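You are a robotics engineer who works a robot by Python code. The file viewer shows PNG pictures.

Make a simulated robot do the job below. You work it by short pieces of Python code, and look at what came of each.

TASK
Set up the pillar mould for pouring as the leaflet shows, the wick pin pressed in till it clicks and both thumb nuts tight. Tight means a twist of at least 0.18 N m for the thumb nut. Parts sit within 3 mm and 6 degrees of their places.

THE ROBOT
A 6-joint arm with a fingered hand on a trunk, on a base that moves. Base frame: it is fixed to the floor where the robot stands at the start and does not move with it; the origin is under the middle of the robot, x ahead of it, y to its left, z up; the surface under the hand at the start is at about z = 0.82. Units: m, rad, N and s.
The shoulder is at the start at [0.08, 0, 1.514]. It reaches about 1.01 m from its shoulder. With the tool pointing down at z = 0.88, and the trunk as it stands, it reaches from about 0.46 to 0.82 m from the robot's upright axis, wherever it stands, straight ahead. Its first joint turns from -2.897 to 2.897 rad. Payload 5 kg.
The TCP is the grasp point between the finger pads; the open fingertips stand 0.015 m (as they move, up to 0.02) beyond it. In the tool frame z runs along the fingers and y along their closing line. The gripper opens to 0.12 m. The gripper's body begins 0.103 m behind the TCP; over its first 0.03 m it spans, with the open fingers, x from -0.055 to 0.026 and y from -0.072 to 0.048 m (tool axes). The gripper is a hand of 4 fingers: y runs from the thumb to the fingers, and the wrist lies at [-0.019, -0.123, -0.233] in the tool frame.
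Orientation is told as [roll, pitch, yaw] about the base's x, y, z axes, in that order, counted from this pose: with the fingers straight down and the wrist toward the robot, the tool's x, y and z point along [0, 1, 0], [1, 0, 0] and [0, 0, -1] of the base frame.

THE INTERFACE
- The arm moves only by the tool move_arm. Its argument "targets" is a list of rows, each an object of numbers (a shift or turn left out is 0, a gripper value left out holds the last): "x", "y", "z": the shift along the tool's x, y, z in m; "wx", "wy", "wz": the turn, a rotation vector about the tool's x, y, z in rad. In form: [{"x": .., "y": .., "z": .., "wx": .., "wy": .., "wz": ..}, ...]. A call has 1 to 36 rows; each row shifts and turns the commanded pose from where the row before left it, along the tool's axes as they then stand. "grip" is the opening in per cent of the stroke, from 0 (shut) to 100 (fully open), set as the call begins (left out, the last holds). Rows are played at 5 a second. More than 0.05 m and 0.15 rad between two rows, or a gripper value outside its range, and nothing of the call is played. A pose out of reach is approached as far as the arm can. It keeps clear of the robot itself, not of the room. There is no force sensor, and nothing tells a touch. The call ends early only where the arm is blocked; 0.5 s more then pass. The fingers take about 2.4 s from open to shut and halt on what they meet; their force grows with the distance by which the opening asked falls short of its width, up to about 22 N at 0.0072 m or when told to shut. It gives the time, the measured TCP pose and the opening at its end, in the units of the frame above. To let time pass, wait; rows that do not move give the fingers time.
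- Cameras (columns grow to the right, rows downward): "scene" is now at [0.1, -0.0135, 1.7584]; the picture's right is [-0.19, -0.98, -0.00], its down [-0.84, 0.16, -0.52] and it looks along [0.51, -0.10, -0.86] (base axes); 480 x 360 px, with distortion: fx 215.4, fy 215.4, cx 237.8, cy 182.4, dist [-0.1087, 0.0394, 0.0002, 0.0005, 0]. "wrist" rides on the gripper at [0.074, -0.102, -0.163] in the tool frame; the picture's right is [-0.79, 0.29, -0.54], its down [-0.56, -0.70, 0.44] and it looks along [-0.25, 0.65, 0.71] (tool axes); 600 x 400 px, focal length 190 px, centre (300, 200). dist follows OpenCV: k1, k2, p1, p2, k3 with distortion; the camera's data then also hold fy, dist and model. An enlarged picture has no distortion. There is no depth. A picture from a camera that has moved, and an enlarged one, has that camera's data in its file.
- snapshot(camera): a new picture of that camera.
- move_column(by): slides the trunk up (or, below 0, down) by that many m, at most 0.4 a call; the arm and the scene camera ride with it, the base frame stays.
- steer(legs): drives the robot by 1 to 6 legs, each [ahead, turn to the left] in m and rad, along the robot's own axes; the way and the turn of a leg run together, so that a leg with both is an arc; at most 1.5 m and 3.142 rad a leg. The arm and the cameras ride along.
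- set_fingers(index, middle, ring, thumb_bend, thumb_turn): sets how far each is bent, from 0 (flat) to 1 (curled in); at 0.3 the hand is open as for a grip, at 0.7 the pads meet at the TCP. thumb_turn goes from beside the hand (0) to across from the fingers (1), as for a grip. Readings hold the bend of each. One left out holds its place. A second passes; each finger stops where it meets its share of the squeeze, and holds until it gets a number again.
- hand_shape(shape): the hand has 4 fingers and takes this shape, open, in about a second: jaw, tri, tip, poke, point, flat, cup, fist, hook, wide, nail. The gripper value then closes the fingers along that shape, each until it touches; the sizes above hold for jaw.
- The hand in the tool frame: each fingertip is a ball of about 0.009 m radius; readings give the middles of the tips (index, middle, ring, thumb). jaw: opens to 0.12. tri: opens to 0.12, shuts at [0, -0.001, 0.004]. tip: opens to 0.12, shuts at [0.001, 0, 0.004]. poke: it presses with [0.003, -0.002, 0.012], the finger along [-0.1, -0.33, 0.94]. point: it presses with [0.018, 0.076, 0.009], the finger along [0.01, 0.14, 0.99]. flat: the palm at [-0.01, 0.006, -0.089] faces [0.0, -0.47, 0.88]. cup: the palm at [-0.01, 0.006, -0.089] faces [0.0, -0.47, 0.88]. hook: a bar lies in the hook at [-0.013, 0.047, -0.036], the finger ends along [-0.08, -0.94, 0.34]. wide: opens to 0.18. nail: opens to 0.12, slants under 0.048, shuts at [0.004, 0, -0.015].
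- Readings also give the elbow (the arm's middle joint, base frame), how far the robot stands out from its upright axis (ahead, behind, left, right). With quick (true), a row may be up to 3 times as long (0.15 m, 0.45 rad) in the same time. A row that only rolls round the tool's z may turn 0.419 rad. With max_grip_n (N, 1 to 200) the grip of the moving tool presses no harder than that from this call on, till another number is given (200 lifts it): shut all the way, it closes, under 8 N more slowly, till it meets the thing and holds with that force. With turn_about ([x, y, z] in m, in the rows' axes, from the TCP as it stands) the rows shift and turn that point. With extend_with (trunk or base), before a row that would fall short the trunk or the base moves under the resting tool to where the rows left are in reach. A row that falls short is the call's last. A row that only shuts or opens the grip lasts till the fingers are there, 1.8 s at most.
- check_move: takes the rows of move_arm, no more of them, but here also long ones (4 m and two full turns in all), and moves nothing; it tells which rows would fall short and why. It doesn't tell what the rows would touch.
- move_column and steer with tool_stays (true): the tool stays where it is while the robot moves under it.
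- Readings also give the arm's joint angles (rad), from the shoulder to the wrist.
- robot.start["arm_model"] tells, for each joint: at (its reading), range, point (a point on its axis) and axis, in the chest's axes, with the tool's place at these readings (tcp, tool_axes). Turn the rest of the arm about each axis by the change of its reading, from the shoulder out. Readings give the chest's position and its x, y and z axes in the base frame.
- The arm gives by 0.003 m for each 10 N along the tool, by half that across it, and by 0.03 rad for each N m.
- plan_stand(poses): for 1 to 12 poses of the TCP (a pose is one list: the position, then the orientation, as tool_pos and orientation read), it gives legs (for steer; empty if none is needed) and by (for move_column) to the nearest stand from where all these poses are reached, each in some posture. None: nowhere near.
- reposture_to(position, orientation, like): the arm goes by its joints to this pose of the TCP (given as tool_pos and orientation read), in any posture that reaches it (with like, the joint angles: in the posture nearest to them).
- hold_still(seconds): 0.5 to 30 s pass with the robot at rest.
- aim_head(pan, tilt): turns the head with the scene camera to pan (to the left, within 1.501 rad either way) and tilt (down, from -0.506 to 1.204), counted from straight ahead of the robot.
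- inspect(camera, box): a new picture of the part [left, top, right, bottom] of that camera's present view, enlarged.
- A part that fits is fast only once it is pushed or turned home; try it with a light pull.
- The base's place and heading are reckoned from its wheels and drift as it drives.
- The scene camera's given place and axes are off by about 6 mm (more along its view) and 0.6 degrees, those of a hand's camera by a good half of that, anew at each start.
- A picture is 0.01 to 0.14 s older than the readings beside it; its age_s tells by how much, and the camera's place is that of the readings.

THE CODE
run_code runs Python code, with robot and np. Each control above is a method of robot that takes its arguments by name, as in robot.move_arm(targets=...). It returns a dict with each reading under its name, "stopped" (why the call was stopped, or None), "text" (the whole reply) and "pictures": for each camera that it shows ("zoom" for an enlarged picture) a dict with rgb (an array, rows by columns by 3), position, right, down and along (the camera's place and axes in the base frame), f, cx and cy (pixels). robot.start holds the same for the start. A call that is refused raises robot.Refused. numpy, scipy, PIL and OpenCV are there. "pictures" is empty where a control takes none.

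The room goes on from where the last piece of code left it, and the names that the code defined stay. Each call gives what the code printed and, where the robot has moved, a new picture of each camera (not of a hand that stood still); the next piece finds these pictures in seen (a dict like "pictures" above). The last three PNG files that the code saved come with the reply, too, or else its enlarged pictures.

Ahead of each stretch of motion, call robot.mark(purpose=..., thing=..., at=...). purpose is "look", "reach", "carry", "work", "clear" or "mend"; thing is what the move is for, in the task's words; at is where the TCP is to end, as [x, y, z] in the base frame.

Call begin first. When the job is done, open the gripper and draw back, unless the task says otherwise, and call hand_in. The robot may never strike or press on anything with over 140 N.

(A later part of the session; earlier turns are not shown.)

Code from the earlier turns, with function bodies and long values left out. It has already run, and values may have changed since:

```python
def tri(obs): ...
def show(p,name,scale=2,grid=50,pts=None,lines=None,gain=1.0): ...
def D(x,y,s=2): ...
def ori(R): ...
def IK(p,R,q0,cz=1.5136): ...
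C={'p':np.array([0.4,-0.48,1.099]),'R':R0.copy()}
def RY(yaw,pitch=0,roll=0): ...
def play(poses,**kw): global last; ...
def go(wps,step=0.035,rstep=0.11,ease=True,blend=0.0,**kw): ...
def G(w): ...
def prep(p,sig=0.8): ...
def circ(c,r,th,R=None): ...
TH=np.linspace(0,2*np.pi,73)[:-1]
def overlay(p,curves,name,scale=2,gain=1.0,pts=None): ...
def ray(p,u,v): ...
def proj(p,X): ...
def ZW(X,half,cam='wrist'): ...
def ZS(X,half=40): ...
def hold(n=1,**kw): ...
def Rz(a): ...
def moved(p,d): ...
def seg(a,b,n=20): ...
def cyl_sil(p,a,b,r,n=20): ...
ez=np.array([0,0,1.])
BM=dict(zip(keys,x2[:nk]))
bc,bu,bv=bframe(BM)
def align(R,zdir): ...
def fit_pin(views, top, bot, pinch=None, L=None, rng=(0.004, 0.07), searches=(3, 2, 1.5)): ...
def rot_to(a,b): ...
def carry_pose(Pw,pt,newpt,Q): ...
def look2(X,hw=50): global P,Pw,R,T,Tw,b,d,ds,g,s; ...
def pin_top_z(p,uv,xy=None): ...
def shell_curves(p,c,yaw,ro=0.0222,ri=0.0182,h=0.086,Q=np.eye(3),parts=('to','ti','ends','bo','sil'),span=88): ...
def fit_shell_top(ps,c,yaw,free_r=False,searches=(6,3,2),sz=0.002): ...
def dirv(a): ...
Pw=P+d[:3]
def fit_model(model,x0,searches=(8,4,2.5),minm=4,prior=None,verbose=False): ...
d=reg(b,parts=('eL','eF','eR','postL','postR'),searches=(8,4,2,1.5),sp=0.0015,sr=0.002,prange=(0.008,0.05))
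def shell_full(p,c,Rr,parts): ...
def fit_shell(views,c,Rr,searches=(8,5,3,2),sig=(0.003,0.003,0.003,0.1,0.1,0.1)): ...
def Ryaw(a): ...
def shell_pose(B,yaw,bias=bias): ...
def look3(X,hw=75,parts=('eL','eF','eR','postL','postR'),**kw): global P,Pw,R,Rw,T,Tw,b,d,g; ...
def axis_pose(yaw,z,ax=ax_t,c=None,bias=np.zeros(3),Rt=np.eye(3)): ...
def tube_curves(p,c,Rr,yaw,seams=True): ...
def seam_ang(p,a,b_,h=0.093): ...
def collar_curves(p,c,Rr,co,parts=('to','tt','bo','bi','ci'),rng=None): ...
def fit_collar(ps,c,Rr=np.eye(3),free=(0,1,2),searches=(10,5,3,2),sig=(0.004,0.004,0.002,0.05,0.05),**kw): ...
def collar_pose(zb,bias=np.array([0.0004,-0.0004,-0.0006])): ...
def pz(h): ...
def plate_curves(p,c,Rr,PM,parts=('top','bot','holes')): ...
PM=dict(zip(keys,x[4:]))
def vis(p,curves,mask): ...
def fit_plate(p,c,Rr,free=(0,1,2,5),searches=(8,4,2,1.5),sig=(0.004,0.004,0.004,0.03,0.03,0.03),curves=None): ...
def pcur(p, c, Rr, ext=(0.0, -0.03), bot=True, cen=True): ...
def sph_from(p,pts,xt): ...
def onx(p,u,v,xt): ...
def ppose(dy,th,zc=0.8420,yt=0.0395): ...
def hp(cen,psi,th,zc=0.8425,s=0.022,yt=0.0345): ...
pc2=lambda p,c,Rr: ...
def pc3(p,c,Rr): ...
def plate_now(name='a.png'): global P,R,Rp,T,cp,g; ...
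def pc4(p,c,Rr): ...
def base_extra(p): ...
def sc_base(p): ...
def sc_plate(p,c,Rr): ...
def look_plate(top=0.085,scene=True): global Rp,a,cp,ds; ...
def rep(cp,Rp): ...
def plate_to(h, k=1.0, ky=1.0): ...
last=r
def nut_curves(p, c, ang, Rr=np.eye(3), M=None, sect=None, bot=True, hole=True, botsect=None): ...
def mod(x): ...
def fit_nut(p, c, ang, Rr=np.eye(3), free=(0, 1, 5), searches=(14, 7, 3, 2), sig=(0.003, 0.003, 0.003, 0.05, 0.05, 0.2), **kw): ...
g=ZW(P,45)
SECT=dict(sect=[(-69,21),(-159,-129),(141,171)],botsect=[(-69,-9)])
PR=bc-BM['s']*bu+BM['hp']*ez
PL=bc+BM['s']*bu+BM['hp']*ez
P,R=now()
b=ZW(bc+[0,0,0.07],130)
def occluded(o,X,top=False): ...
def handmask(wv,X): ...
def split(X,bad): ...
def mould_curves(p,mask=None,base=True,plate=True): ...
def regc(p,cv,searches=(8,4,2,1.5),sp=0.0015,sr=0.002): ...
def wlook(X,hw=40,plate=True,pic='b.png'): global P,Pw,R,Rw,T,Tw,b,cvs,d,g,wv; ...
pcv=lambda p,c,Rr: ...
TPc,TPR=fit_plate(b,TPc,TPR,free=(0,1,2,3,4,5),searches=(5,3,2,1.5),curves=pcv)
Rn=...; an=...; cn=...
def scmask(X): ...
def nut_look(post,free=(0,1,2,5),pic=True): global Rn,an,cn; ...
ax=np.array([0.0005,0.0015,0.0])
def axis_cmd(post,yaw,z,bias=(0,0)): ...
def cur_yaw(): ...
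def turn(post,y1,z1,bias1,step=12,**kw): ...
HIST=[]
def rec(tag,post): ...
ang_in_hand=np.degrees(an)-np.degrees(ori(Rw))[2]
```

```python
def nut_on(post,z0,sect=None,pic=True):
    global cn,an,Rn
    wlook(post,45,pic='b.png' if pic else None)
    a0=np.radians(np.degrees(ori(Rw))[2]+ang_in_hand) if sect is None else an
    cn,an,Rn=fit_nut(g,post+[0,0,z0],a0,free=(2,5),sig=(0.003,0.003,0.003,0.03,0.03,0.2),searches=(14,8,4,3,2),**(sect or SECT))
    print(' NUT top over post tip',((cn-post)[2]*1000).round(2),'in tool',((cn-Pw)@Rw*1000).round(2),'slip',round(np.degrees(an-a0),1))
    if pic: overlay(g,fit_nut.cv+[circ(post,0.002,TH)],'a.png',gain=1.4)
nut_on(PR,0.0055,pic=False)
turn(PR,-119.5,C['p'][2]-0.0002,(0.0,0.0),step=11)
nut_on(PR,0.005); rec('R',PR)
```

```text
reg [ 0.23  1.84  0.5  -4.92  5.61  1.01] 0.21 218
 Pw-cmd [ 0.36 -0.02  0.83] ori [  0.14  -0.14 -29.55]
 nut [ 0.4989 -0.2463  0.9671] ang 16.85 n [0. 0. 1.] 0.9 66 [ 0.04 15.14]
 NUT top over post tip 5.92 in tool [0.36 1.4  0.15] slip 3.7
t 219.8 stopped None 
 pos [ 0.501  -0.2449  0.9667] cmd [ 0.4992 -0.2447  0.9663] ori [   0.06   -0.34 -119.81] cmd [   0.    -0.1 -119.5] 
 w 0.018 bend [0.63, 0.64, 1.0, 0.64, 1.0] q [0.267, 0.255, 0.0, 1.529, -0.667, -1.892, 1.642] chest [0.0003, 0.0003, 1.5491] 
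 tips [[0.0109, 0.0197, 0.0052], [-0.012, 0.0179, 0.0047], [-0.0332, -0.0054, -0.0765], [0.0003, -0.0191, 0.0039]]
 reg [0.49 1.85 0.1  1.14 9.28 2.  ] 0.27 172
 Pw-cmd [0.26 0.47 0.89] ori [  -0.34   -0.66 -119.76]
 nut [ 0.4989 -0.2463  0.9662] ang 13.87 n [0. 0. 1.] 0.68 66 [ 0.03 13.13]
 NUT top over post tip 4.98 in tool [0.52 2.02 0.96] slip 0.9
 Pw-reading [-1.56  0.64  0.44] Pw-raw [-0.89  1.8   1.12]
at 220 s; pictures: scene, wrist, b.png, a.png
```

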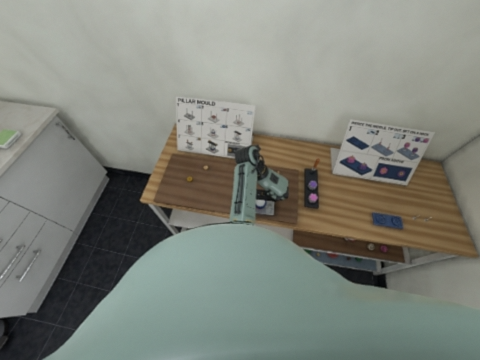

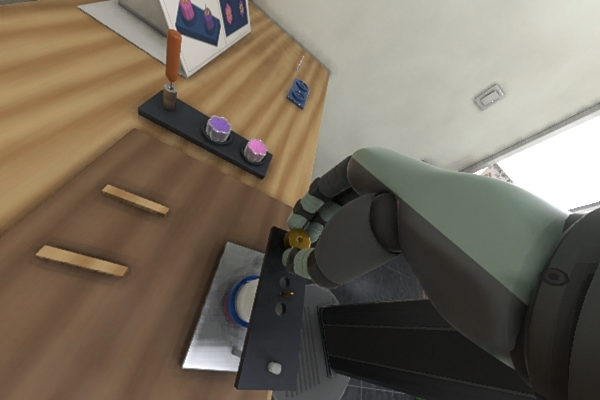

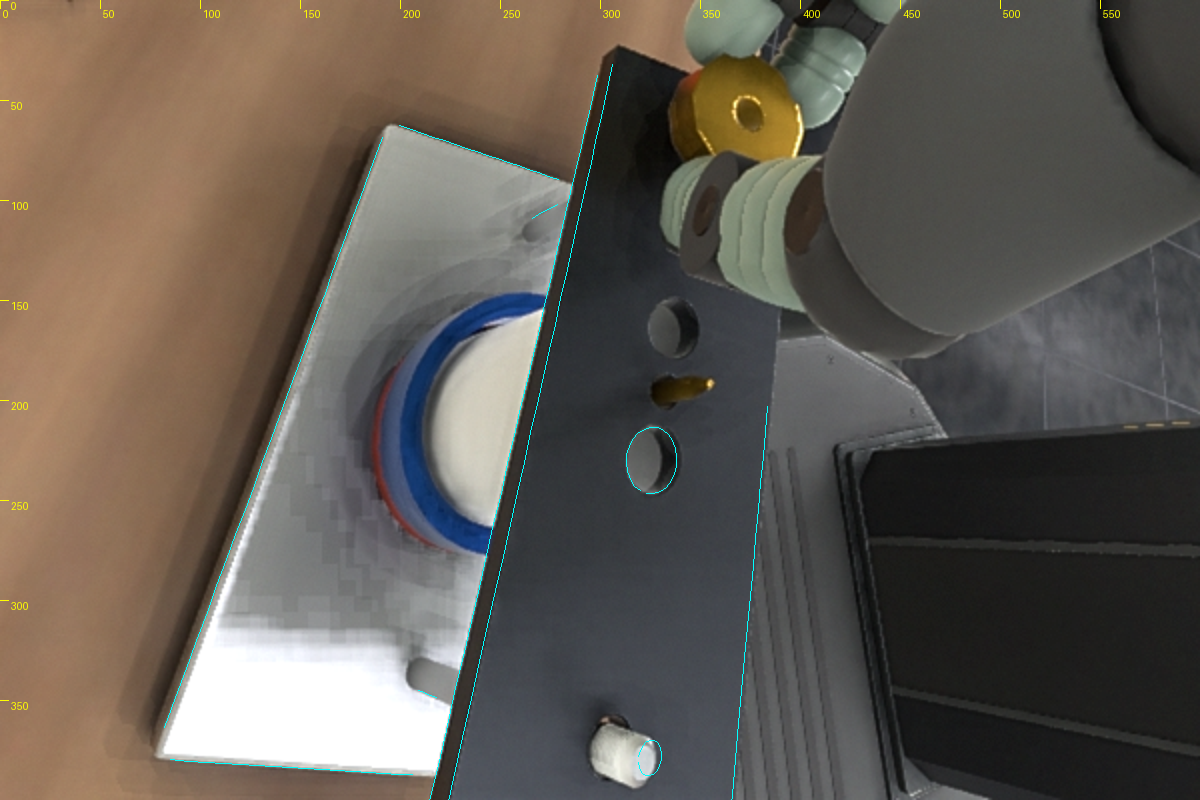

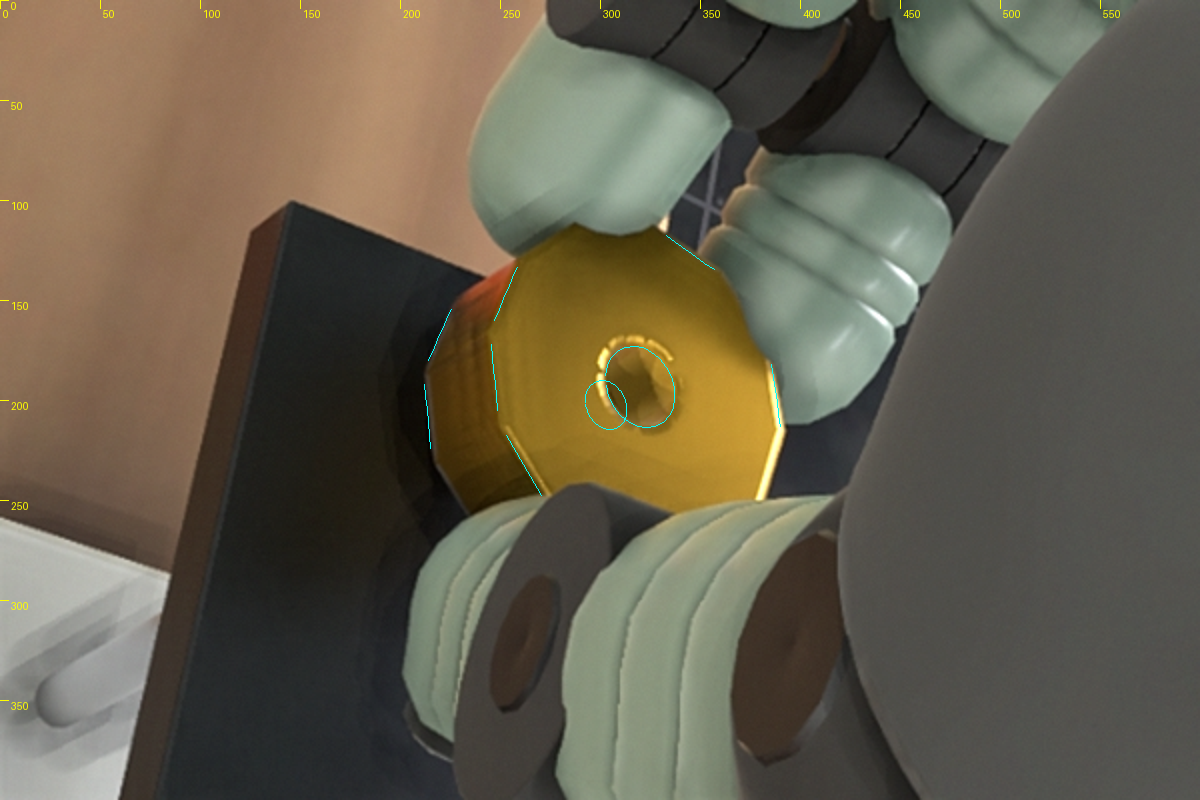

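```python
hold(1,grip=G(0.034))
turn(PR,30.5,C['p'][2]+0.001,(0.0003,0.0),step=16)
OPEN=dict(sect=[(-69,21),(-159,-99),(141,180),(-180,-160)],botsect=[(-69,-9)])
an=np.radians(np.degrees(an)+150)
nut_on(PR,0.005,sect=OPEN); rec('R open',PR)
a2=ZS(PR,16); show(a2,'c.png',2,gain=1.3)
```

```text
t 221.2 stopped None 
 pos [ 0.5007 -0.2449  0.9665] cmd [ 0.4992 -0.2447  0.9663] ori [   0.     -0.23 -119.69] cmd [   0.    -0.1 -119.5] 
 w 0.0332 bend [0.59, 0.59, 0.96, 0.59, 1.0] q [0.267, 0.255, 0.0, 1.529, -0.665, -1.89, 1.639] chest [0.0002, 0.0003, 1.5491] 
 tips [[0.0125, 0.0272, 0.0049], [-0.0125, 0.0257, 0.0046], [-0.0332, -0.008, -0.0664], [0.0001, -0.0269, 0.0036]]
t 224.0 stopped None 
 pos [ 0.4971 -0.2472  0.9666] cmd [ 0.4975 -0.2475  0.9673] ori [ 0.11 -0.17 30.6 ] cmd [ 0.  -0.1 30.5] 
 w 0.0332 bend [0.59, 0.59, 0.95, 0.59, 1.0] q [0.794, 0.201, 0.0, 1.604, 0.627, -1.616, -1.237] chest [-0.0, 0.0006, 1.5491] 
 tips [[0.0125, 0.0272, 0.0049], [-0.0125, 0.0257, 0.0046], [-0.0338, -0.0085, -0.0651], [0.0001, -0.0269, 0.0036]]
 reg [ 0.96  0.44 -0.01  0.35 -0.19 -1.46] 0.21 255
 Pw-cmd [ 0.13  0.06 -1.07] ori [ 0.17 -0.23 30.55]
 nut [ 0.4989 -0.2463  0.9669] ang 15.02 n [0. 0. 1.] 0.45 78 [ 0.03 11.72]
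 NUT top over post tip 5.65 in tool [ 0.36  1.62 -0.67] slip 1.2
 Pw-reading [ 0.57 -0.22 -0.41] Pw-raw [0.97 0.32 0.01]
at 224 s; pictures: scene, wrist, b.png, a.png, c.png
```

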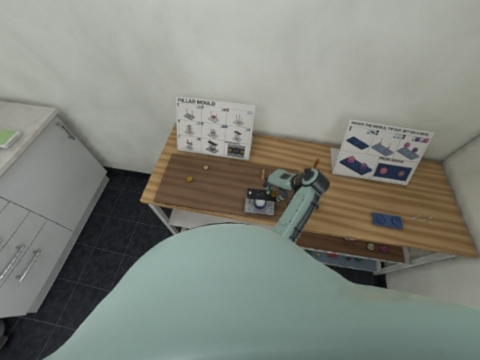

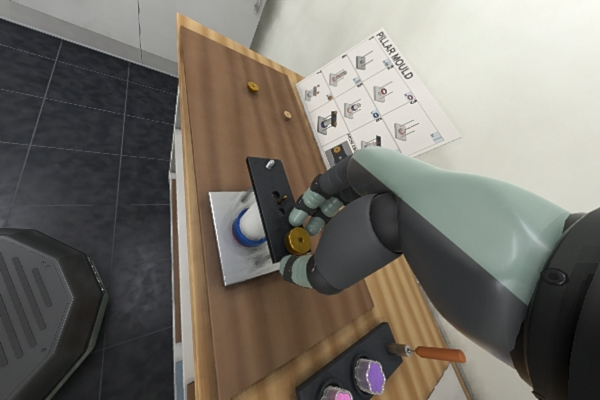

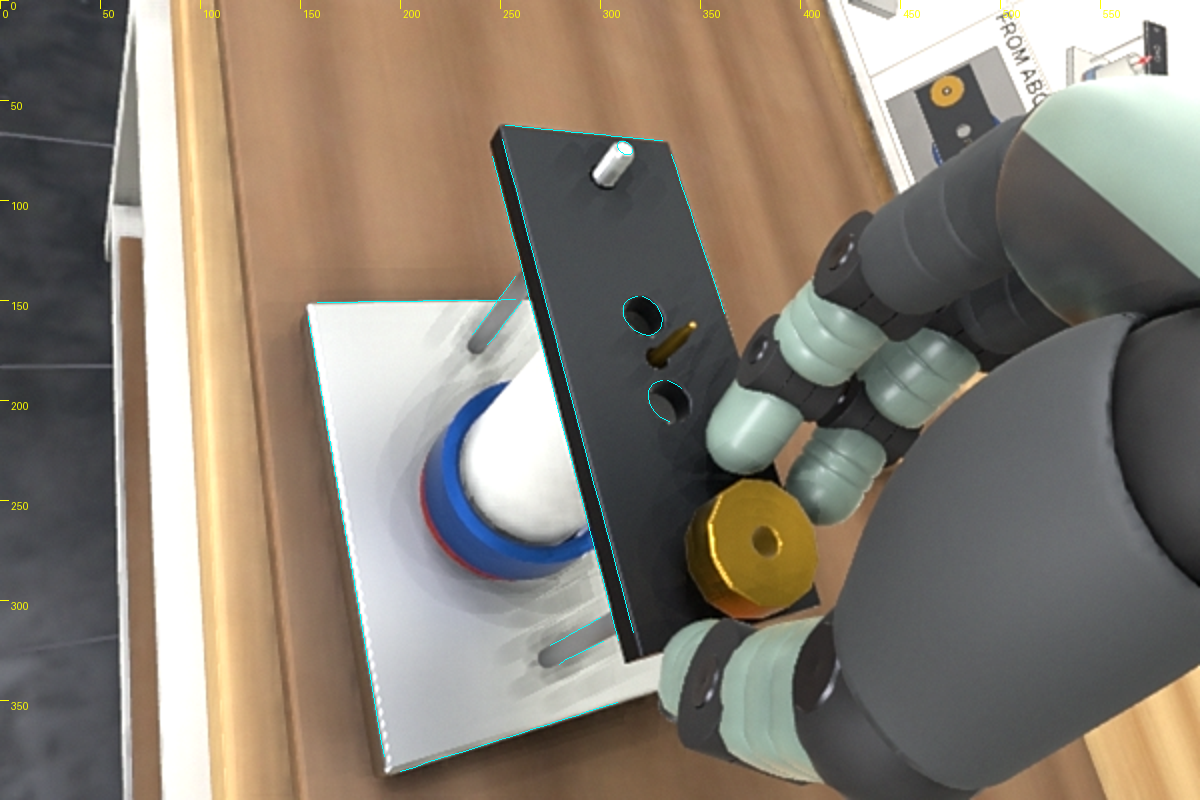

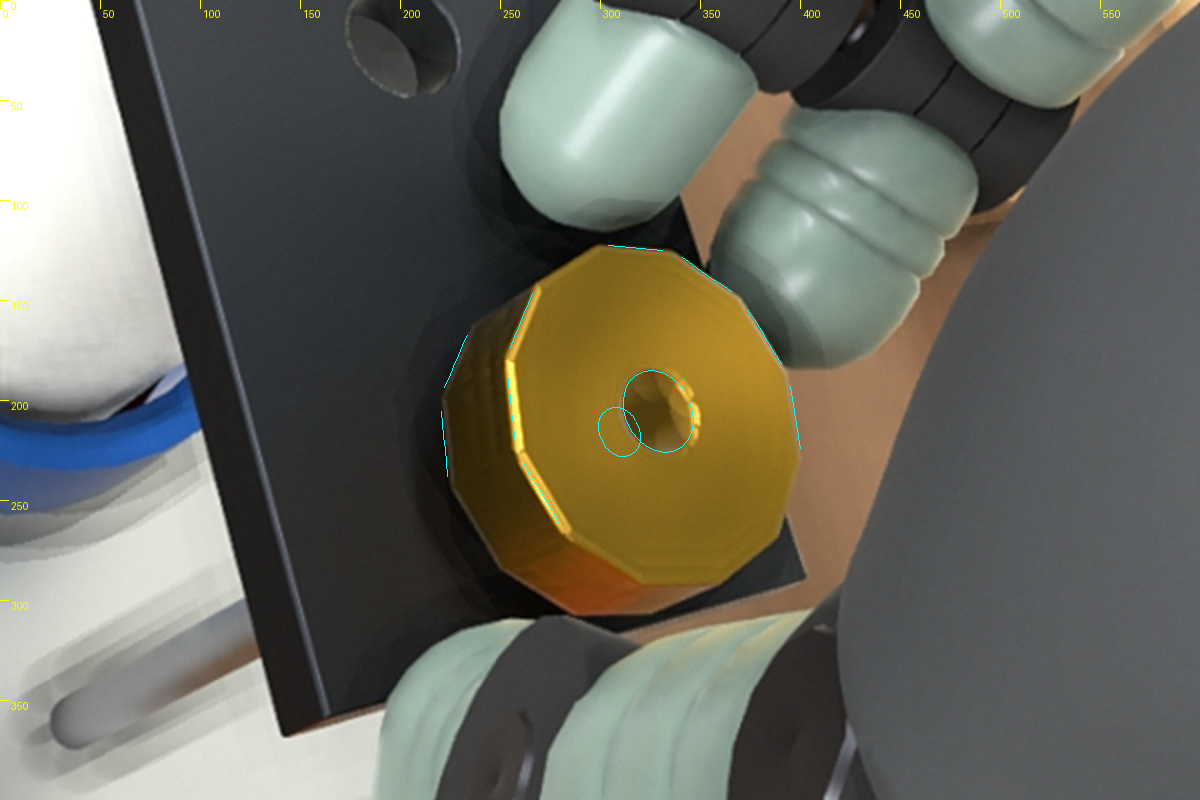

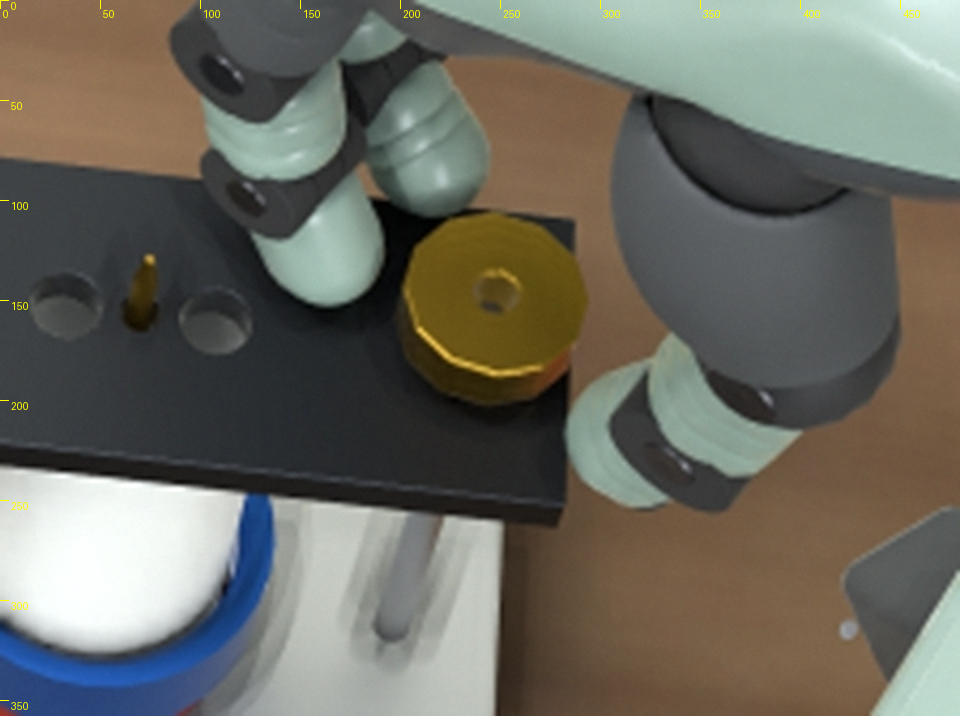

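```python
def onxw(p,u,v,xt):
    o,d_=ray(p,u,v); o=(o-Pw)@Rw; d_=d_@Rw; return (o+d_*(xt-o[0])/d_[0])*1000
for xt in (0.021,0.023):
    print('DIP',onxw(b,*D(762,350),xt).round(1),'PIP',onxw(b,*D(845,255),xt).round(1))
cs=mould_curves(a2,lambda X:(proj(a2,X)[:,0]>100)&(proj(a2,X)[:,1]<205)|(proj(a2,X)[:,0]>275)|(proj(a2,X)[:,0]<3)|(proj(a2,X)[:,1]>355))
ds=regc(a2,cs,searches=(14,8,4,2),sp=0.002); a3=moved(a2,ds)
for nm,u1,u2 in (('DIP',(762,350),(245,197)),('PIP',(845,255),(220,72))):
    X,e=tri([(b,*D(*u1)),(a3,*D(*u2))]); print(nm,((X-Pw)@Rw*1000).round(1),e)
print('pin tip in z rel TCP',(Pw[2]-0.9655)*1000)
for nm,pt in (('L',PL),('R',PR)):
  for z_ in (0.967,0.962):
    ok=[]
    for direction in (1,-1):
        q_=np.array(last['joint angles'])
        for ps in range(30,30+direction*200,direction*2):
            q_,e=IK(np.r_[pt[:2],z_],RY(ps),q_,1.549)
            if e>1e-4: break
        ok.append(ps)
    print(nm,z_,ok)
```

```text
DIP [ 21.   36.2 -10.4] PIP [ 21.   49.3 -35.4]
DIP [ 23.   31.1 -15.9] PIP [ 23.   43.8 -40. ]
 reg [-0.22  3.99  3.87 -2.73  1.46 -0.6 ] 0.33 98
DIP [ 21.8  35.1 -11.3] [0.0004, 0.0004]
PIP [ 23.5  43.4 -40.1] [0.0004, 0.0004]
pin tip in z rel TCP 0.6912980528793744
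L 0.967 [94, -122]
L 0.962 [96, -124]
R 0.967 [86, -136]
R 0.962 [88, -138]
at 224 s; pictures: none, as the robot has not moved
```

```python
def sweep(post,y1,z1,bias=(0.0002,0.0),step=14,lead=0,dz0=0.0,**kw):
    y0=cur_yaw(); z0=C['p'][2]; b0=(post-(C['p']+C['R']@ax))[:2]; bias=np.array(bias)
    n=int(np.ceil(abs(y1-y0)/step+1.4)); w=np.ones(n); w[0]=w[-1]=0.35; w[1]=w[-2]=0.8; u=np.cumsum(w)/w.sum()
    poses=[(C['p'].copy(),C['R'].copy())]*lead
    for s in u:
        k=min(1,3*s); poses.append(axis_cmd(post,y0+(y1-y0)*s,z0+dz0*k+(z1-z0-dz0)*s,b0+(bias-b0)*k))
    # rows that turn about the nut's axis; the TCP is 1.5 mm from it
    return play(poses,**kw)
t0=last['t']
sweep(PR,60.5,0.9672,step=8)
sweep(PR,-129.5,0.9657,step=8.5,lead=1,dz0=-0.0006,grip=G(0.010),max_grip_n=12)
nut_on(PR,0.005,pic=False)
sweep(PR,80.5,0.9668,step=8.5,lead=1,grip=G(0.033))
an=np.radians(80.5+ang_in_hand)
nut_on(PR,0.005,sect=OPEN); rec('R open',PR)
```

```text
t 225.5 stopped None 
 pos [ 0.4976 -0.2477  0.9677] cmd [ 0.4984 -0.2478  0.9672] ori [-0.11 -0.29 60.16] cmd [ 0.  -0.1 60.5] 
 w 0.0332 bend [0.59, 0.59, 0.95, 0.59, 1.0] q [0.773, 0.361, 0.0, 1.375, 0.658, -1.855, -1.676] chest [0.0002, -0.0, 1.5491] 
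 tips [[0.0125, 0.0272, 0.0049], [-0.0125, 0.0257, 0.0046], [-0.0338, -0.0085, -0.0651], [0.0001, -0.0269, 0.0036]]
t 231.5 stopped None 
 pos [ 0.4998 -0.2452  0.9659] cmd [ 0.4993 -0.2448  0.9657] ori [   0.11   -0.4  -129.83] cmd [   0.    -0.1 -129.5] 
 w 0.0191 bend [0.64, 0.64, 1.0, 0.64, 1.0] q [0.276, 0.312, 0.0, 1.445, -0.646, -1.97, 1.798] chest [-0.0004, 0.0, 1.5492] 
 tips [[0.0111, 0.018, 0.0051], [-0.0117, 0.0179, 0.0041], [-0.0343, -0.0055, -0.0777], [-0.0002, -0.0186, 0.0028]]
 reg [-2.22  0.85  1.06  0.33 -0.19  2.44] 0.55 112
 Pw-cmd [ 2.43 -0.97  1.28] ori [   0.16   -0.52 -129.78]
 nut [ 0.4989 -0.2463  0.9642] ang 27.95 n [0. 0. 1.] 1.38 63 [ 0.05 20.63]
 NUT top over post tip 2.99 in tool [-1.84  2.16  2.78] slip -5.0
t 238.3 stopped None 
 pos [ 0.5    -0.2486  0.9662] cmd [ 0.4989 -0.2478  0.9668] ori [-0.34 -0.57 80.62] cmd [ 0.  -0.1 80.5] 
 w 0.0325 bend [0.59, 0.59, 0.95, 0.59, 1.0] q [0.731, 0.468, 0.0, 1.201, 0.597, -1.983, -1.984] chest [0.0002, -0.0001, 1.5495] 
 tips [[0.012, 0.0243, 0.0047], [-0.0102, 0.0248, 0.0046], [-0.0329, -0.0084, -0.0666], [-0.0001, -0.0263, 0.0031]]
 reg [ 0.39  1.63 -0.57  2.03 -1.22 -2.61] 0.18 115
 Pw-cmd [ 0.03 -0.12 -0.65] ori [-0.26 -0.66 80.52]
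 nut [ 0.4989 -0.2463  0.9669] ang 8.63 n [0. 0. 1.] 0.86 78 [ 0.03 11.39]
 NUT top over post tip 5.65 in tool [ 0.35  1.66 -0.71] slip 5.4
 Pw-reading [-1.05  0.63 -0.05] Pw-raw [ 0.82  1.71 -0.28]
at 238 s; pictures: scene, wrist, b.png, a.png
```

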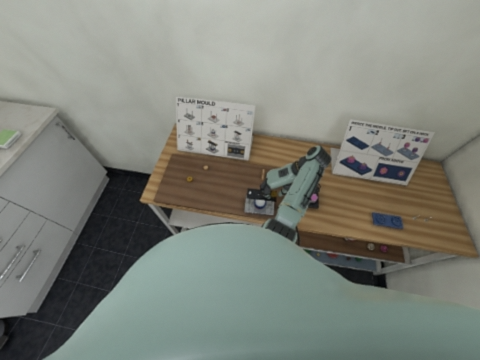

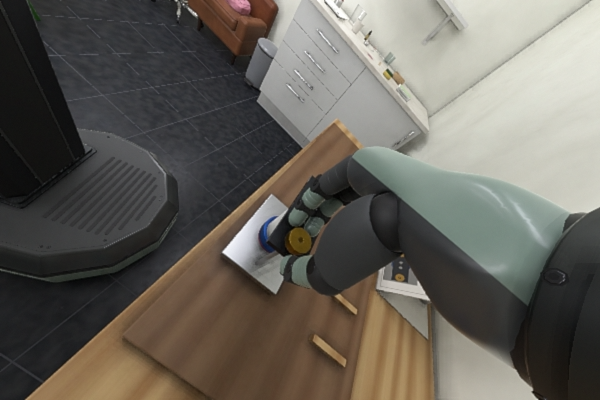

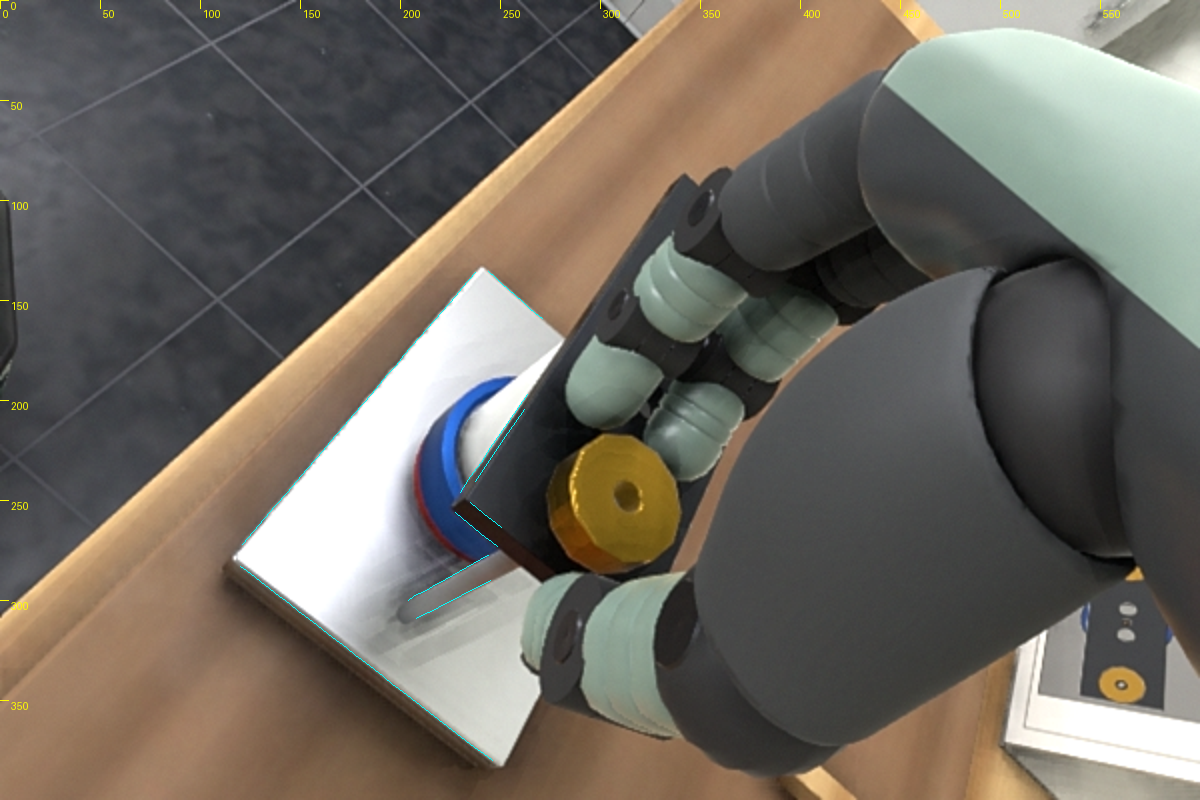

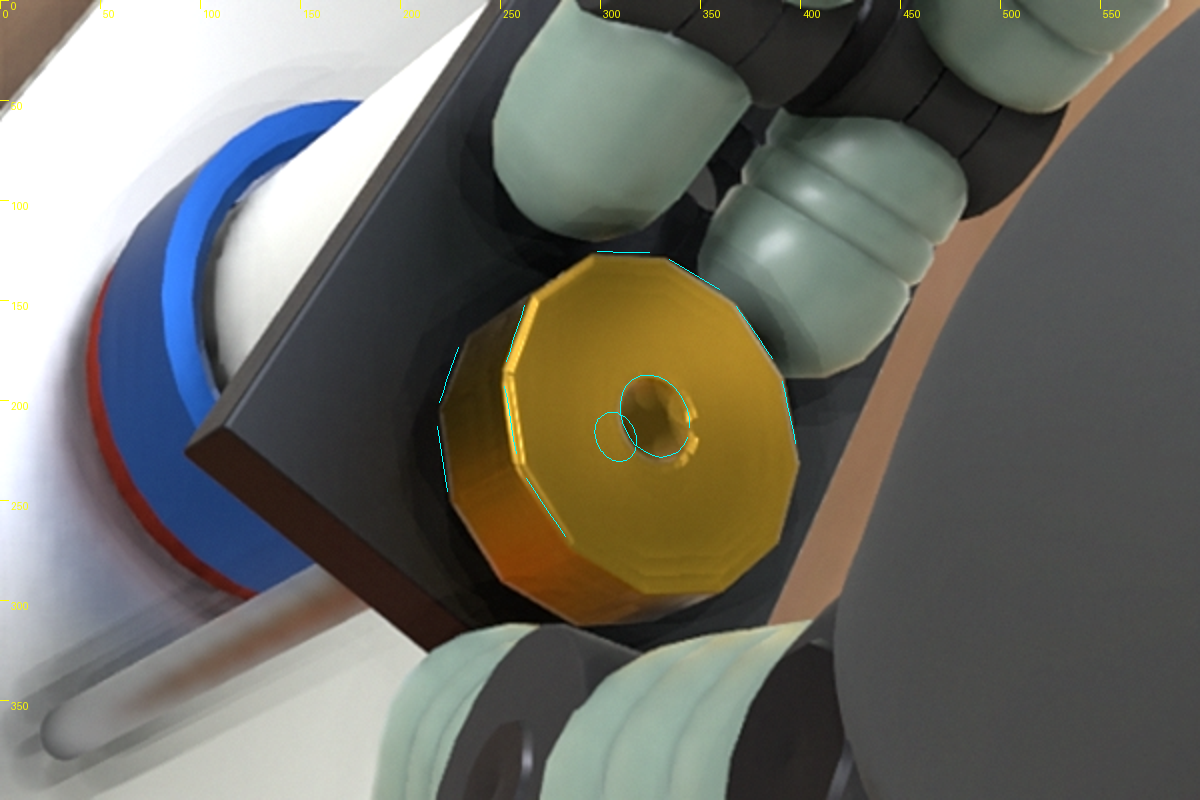

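```python
s2=ZS(PR,16); show(s2,'c.png',2,gain=1.3); show(a2,'b.png',2,gain=1.3)
z=moved(ZW(PR+0.004*ez,14),d); show(z,'a.png',2,gain=1.4)
```

```text
at 238 s; pictures: c.png, b.png, a.png
```

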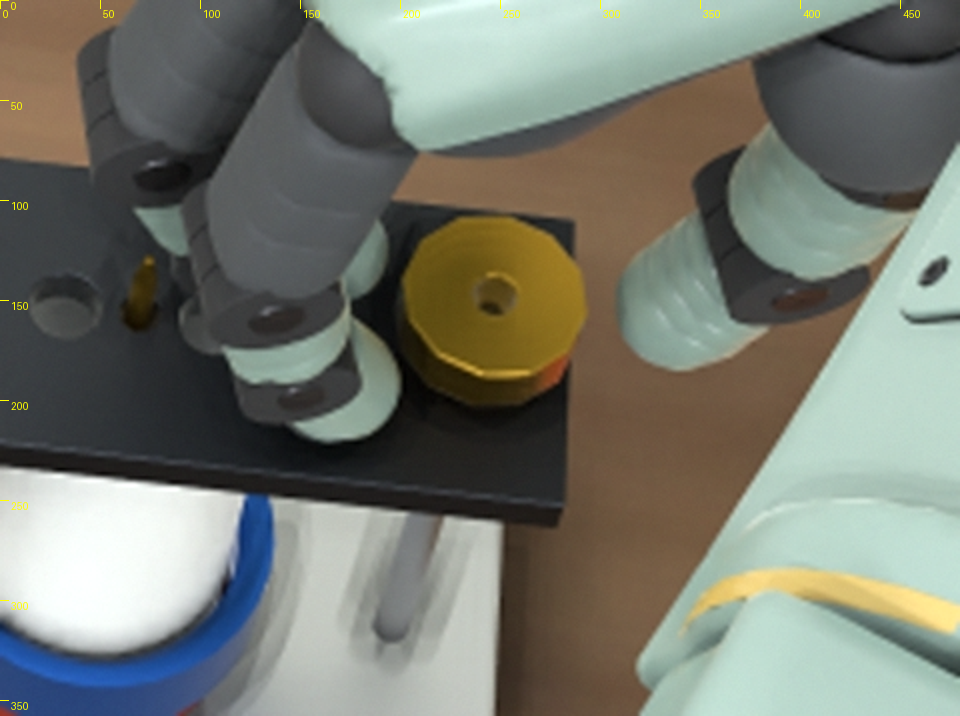

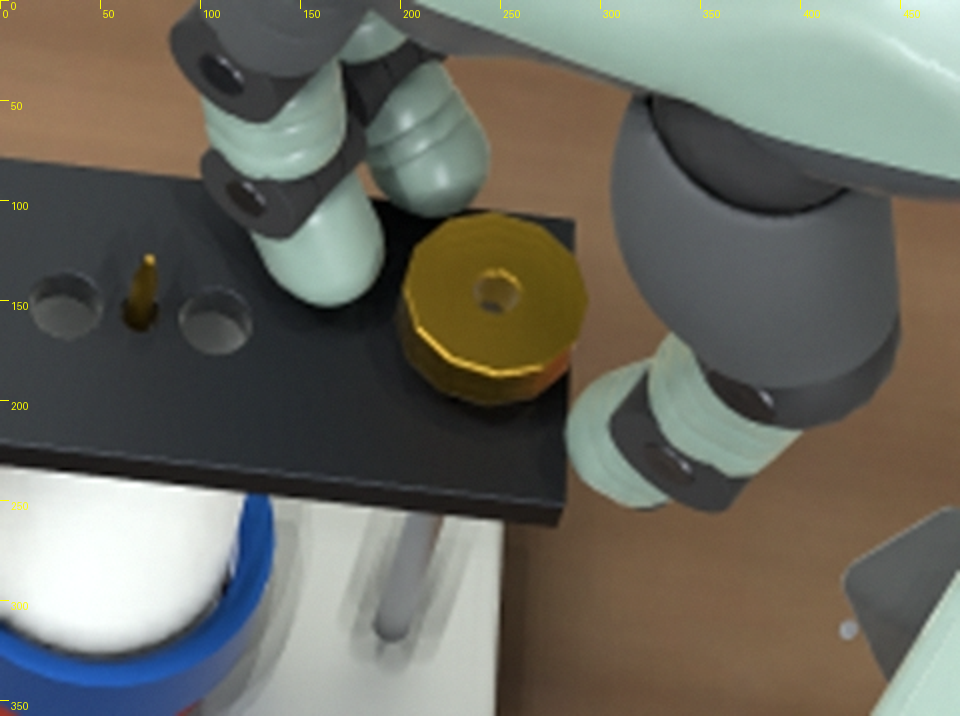

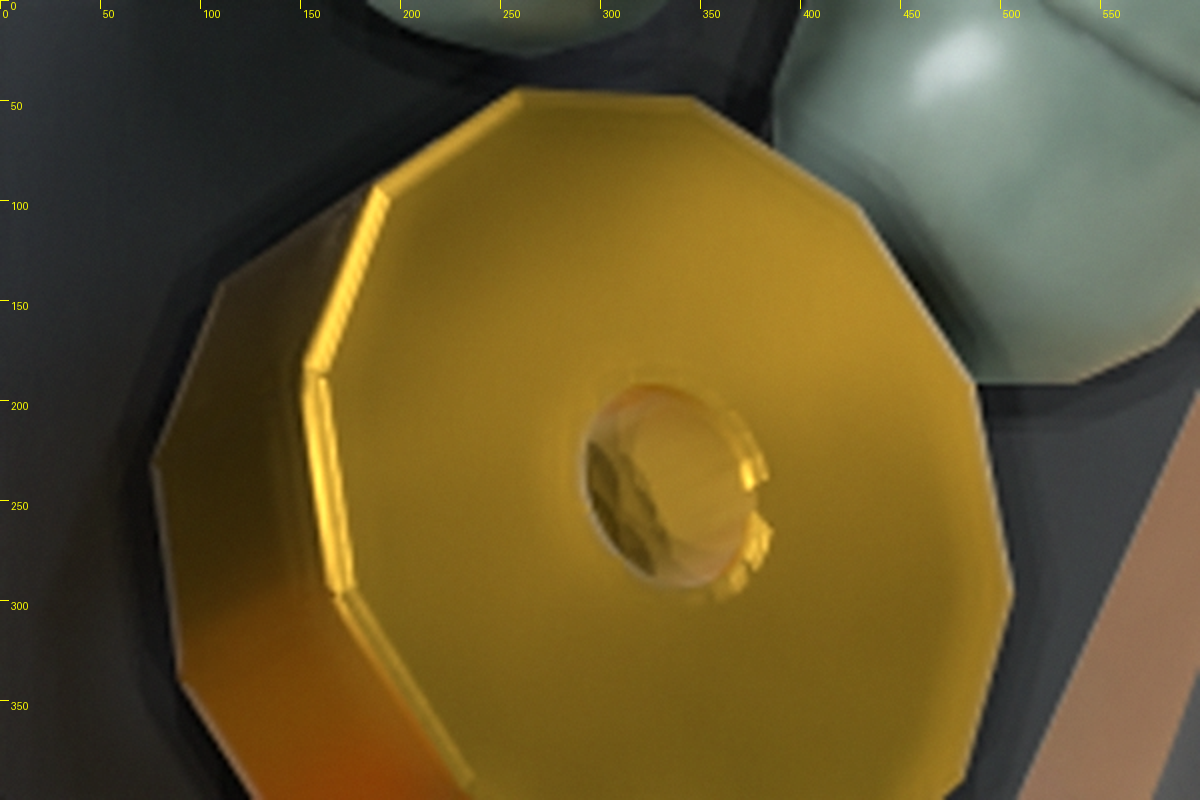

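```python
def scene_z(post,z0,a0,p=None,pic=None):
    p=p or ZS(post,16); sg=np.sign((post-bc)@bu); u,v,w=TPR.T; a_,b_=PM['a'],PM['b']; t=PM['t']*w
    pb=bc+sg*BM['s']*bu
    cs=[seg(TPc+sg*a_*u+b_*v-t,TPc+sg*0.005*u+b_*v-t,30)[1:],seg(TPc+sg*a_*u+b_*v,TPc+sg*a_*u+0.002*v,12)[1:]]+cyl_sil(p,pb+0.006*ez,pb+0.035*ez,BM['rp'])
    prep(p); x,e,n=fit_model(lambda x:[(q,X,None,0) for q in [moved(p,np.r_[x,0,0,0,0])] for X in cs],np.zeros(2),(12,6,3,2),minm=3)
    q=moved(p,np.r_[x,0,0,0,0])
    c2,a2_,_=fit_nut(q,post+[0,0,z0],a0,free=(2,5),sig=(0.003,0.003,0.003,0.03,0.03,0.2),searches=(6,4,3,2),sect=[(-40,100),(150,180),(-180,-150)],botsect=[(-30,62)])
    if pic: overlay(q,cs+fit_nut.cv,pic,gain=1.3)
    print(' SCENE z',((c2-post)[2]*1000).round(2)); return (c2-post)[2],a2_
scene_z(PR,0.0055,np.radians(15),a2); scene_z(PR,0.005,np.radians(8),s2,'c.png')
ang_in_hand=np.degrees(an)-80.5-3
def stroke(post,ya,yb,znut,grip=12,step=8.5,back=True):
    # znut: nut top over the post tip now; keep it about 0.8 mm below the TCP
    adv=abs(ya-yb)/360*0.001; zc=post[2]+znut+0.0014
    sweep(post,yb,zc-adv-0.0004,step=step,lead=1,dz0=zc-0.0004-C['p'][2],grip=G(0.010),max_grip_n=grip)
    if back: sweep(post,ya,zc-adv,step=step,lead=1,grip=G(0.033))
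    return znut-adv
zn=0.0051
for k in range(2):
    zn=stroke(PR,80.5,-129.5,zn)
    an=np.radians(80.5+ang_in_hand+3); nut_on(PR,zn,sect=OPEN); scene_z(PR,zn,an,pic='c.png'); print('expected',zn)
```

```text
nut [ 0.4989 -0.2463  0.9665] ang 14.93 n [0. 0. 1.] 0.42 90 [ 0.06 15.51]
 SCENE z 5.3
 nut [ 0.4989 -0.2463  0.966 ] ang 5.7 n [0. 0. 1.] 0.38 84 [ 0.06 16.91]
 SCENE z 4.81
t 244.9 stopped None 
 pos [ 0.4987 -0.2448  0.9657] cmd [ 0.4993 -0.2448  0.9667] ori [   0.17    0.   -129.89] cmd [   0.    -0.1 -129.5] 
 w 0.0186 bend [0.64, 0.65, 1.0, 0.63, 1.0] q [0.279, 0.307, 0.0, 1.452, -0.641, -1.969, 1.798] chest [0.0004, 0.0004, 1.5498] 
 tips [[0.0122, 0.0169, 0.0056], [-0.0102, 0.0182, 0.0036], [-0.033, -0.0052, -0.0778], [0.0002, -0.0195, 0.0026]]
t 251.6 stopped None 
 pos [ 0.4999 -0.2482  0.9665] cmd [ 0.4989 -0.2478  0.9671] ori [-0.06 -0.06 80.27] cmd [ 0.  -0.1 80.5] 
 w 0.0325 bend [0.59, 0.59, 0.95, 0.59, 1.0] q [0.73, 0.464, 0.0, 1.208, 0.592, -1.979, -1.974] chest [0.0002, 0.0007, 1.55] 
 tips [[0.0108, 0.0258, 0.0055], [-0.0111, 0.025, 0.004], [-0.034, -0.0079, -0.0666], [0.0011, -0.0259, 0.0037]]
 reg [ 0.04  1.49 -0.93  0.96  1.53  1.23] 0.15 122
 Pw-cmd [ 0.51 -0.07 -1.09] ori [-0.12 -0.24 80.25]
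 nut [ 0.4989 -0.2463  0.9662] ang 6.93 n [0. 0. 1.] 0.76 78 [ 0.03 12.3 ]
 NUT top over post tip 4.96 in tool [ 0.82  1.52 -0.13] slip -1.7
 nut [ 0.4989 -0.2463  0.9655] ang 7.02 n [0. 0. 1.] 0.34 84 [ 0.06 16.45]
 SCENE z 4.27
expected 0.004516666666666667
t 258.2 stopped None 
 pos [ 0.4986 -0.2448  0.9662] cmd [ 0.4993 -0.2448  0.9662] ori [   0.46    0.   -129.77] cmd [   0.    -0.1 -129.5] 
 w 0.0193 bend [0.64, 0.65, 1.0, 0.64, 1.0] q [0.276, 0.305, 0.0, 1.454, -0.642, -1.965, 1.799] chest [0.0011, -0.0004, 1.5505] 
 tips [[0.0109, 0.0184, 0.005], [-0.0121, 0.0176, 0.0035], [-0.0328, -0.0043, -0.0776], [-0.0004, -0.0192, 0.0034]]
t 265.0 stopped None 
 pos [ 0.4984 -0.2486  0.9656] cmd [ 0.4989 -0.2478  0.9666] ori [ 0.   -0.4  80.62] cmd [ 0.  -0.1 80.5] 
 w 0.0319 bend [0.59, 0.59, 0.95, 0.59, 1.0] q [0.731, 0.466, 0.0, 1.204, 0.593, -1.984, -1.981] chest [0.0003, -0.0006, 1.5476] 
 tips [[0.0119, 0.0249, 0.0049], [-0.0121, 0.0249, 0.0056], [-0.0327, -0.0086, -0.0665], [0.0, -0.0277, 0.0042]]
 reg [ 1.12  1.71 -0.36  2.92 -1.95  1.06] 0.19 108
 Pw-cmd [-0.92  0.28 -1.08] ori [ 0.03 -0.6  80.54]
 nut [ 0.4989 -0.2463  0.9655] ang 7.91 n [0. 0. 1.] 0.69 78 [ 0.03 12.74]
 NUT top over post tip 4.24 in tool [-0.66  1.41  0.02] slip -0.7
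 nut [ 0.4989 -0.2463  0.9647] ang 8.93 n [0. 0. 1.] 0.37 84 [ 0.06 16.94]
 SCENE z 3.47
expected 0.003933333333333334
at 265 s; pictures: scene, wrist, b.png, a.png, c.png
```

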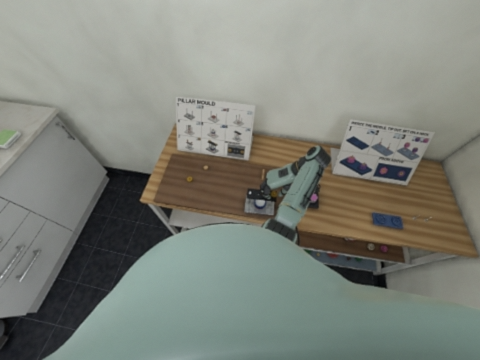

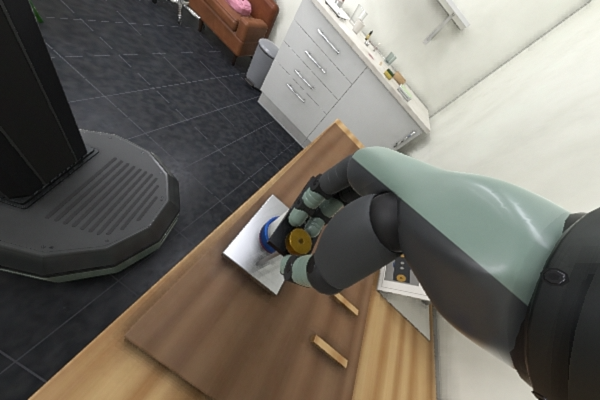

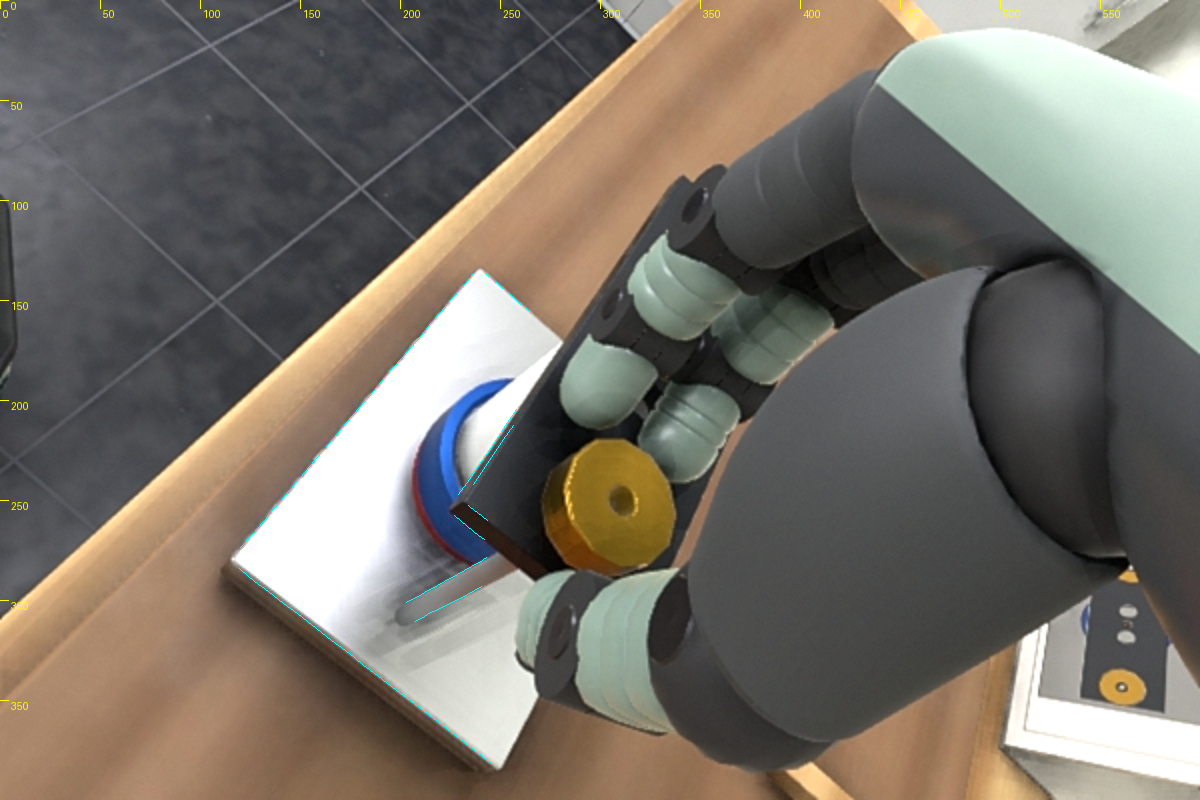

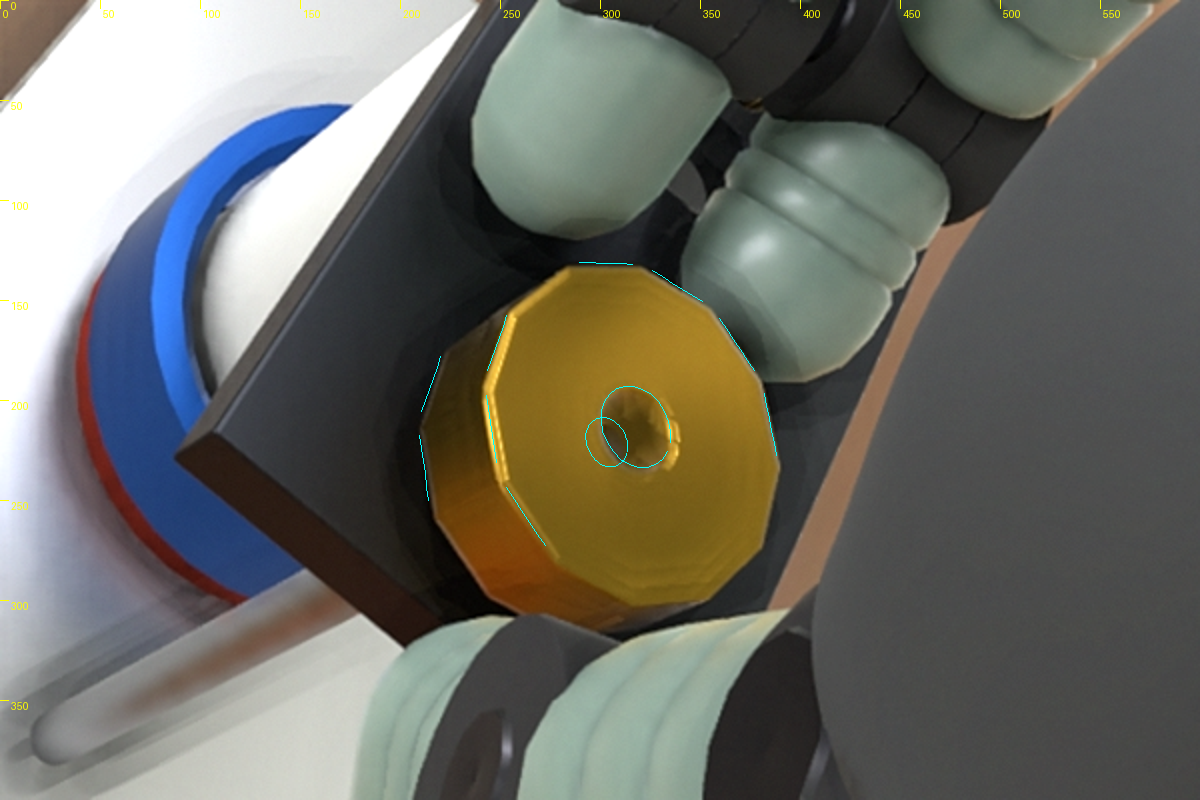

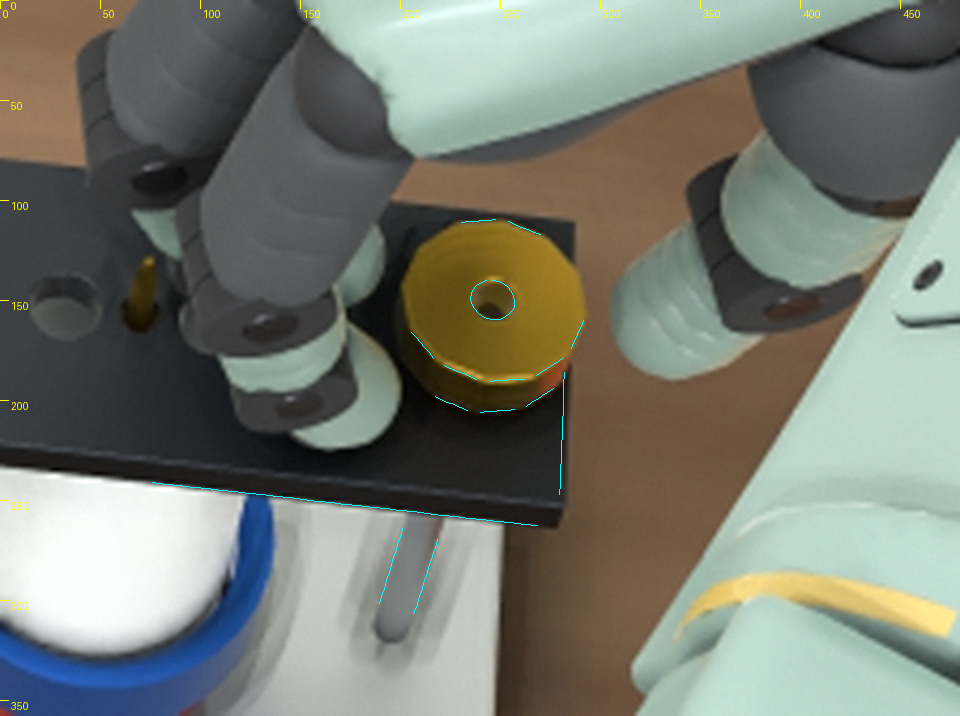

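```python
PITCH=0.0012
def stroke(post,ya,yb,znut,grip=12,step=8.5,back=True,up=0.0014):
    adv=abs(ya-yb)/360*PITCH; zc=post[2]+znut+up
    sweep(post,yb,zc-adv-0.0003,step=step,lead=1,dz0=zc-0.0003-C['p'][2],grip=G(0.010),max_grip_n=grip)
    if back: sweep(post,ya,zc-adv,step=step,lead=1,grip=G(0.033))
    return znut-adv
import io,contextlib
def quiet(f,*a,**k):
    with contextlib.redirect_stdout(io.StringIO()): return f(*a,**k)
zn=0.0040; zw=0.00424
for k in range(3):
    zn=quiet(stroke,PR,80.5,-129.5,zn,up=0.0016)
    if last['stopped']: print(last['text']); break
    an0=an; quiet(nut_on,PR,zn,sect=OPEN); zs,_=quiet(scene_z,PR,zn,an,pic='c.png'); z1=(cn-PR)[2]
    print('t',last['t'],'expected',round(zn*1000,2),'wrist',round(z1*1000,2),'scene',round(zs*1000,2),'dang',round(np.degrees(an-an0),1),'in tool',((cn-Pw)@Rw*1000).round(1))
    if zw-z1<0.00035: break
    zw=z1
```

```text
t 278.8 expected 3.3 wrist 3.64 scene 2.83 dang 3.3 in tool [-1.4  0.6  0.7]
t 292.3 expected 2.6 wrist 2.95 scene 2.06 dang -2.6 in tool [-0.6  1.2  0.1]
t 305.7 expected 1.9 wrist 2.13 scene 2.78 dang 2.7 in tool [-1.8  1.1  0.2]
at 306 s; pictures: scene, wrist, b.png, a.png, c.png
```

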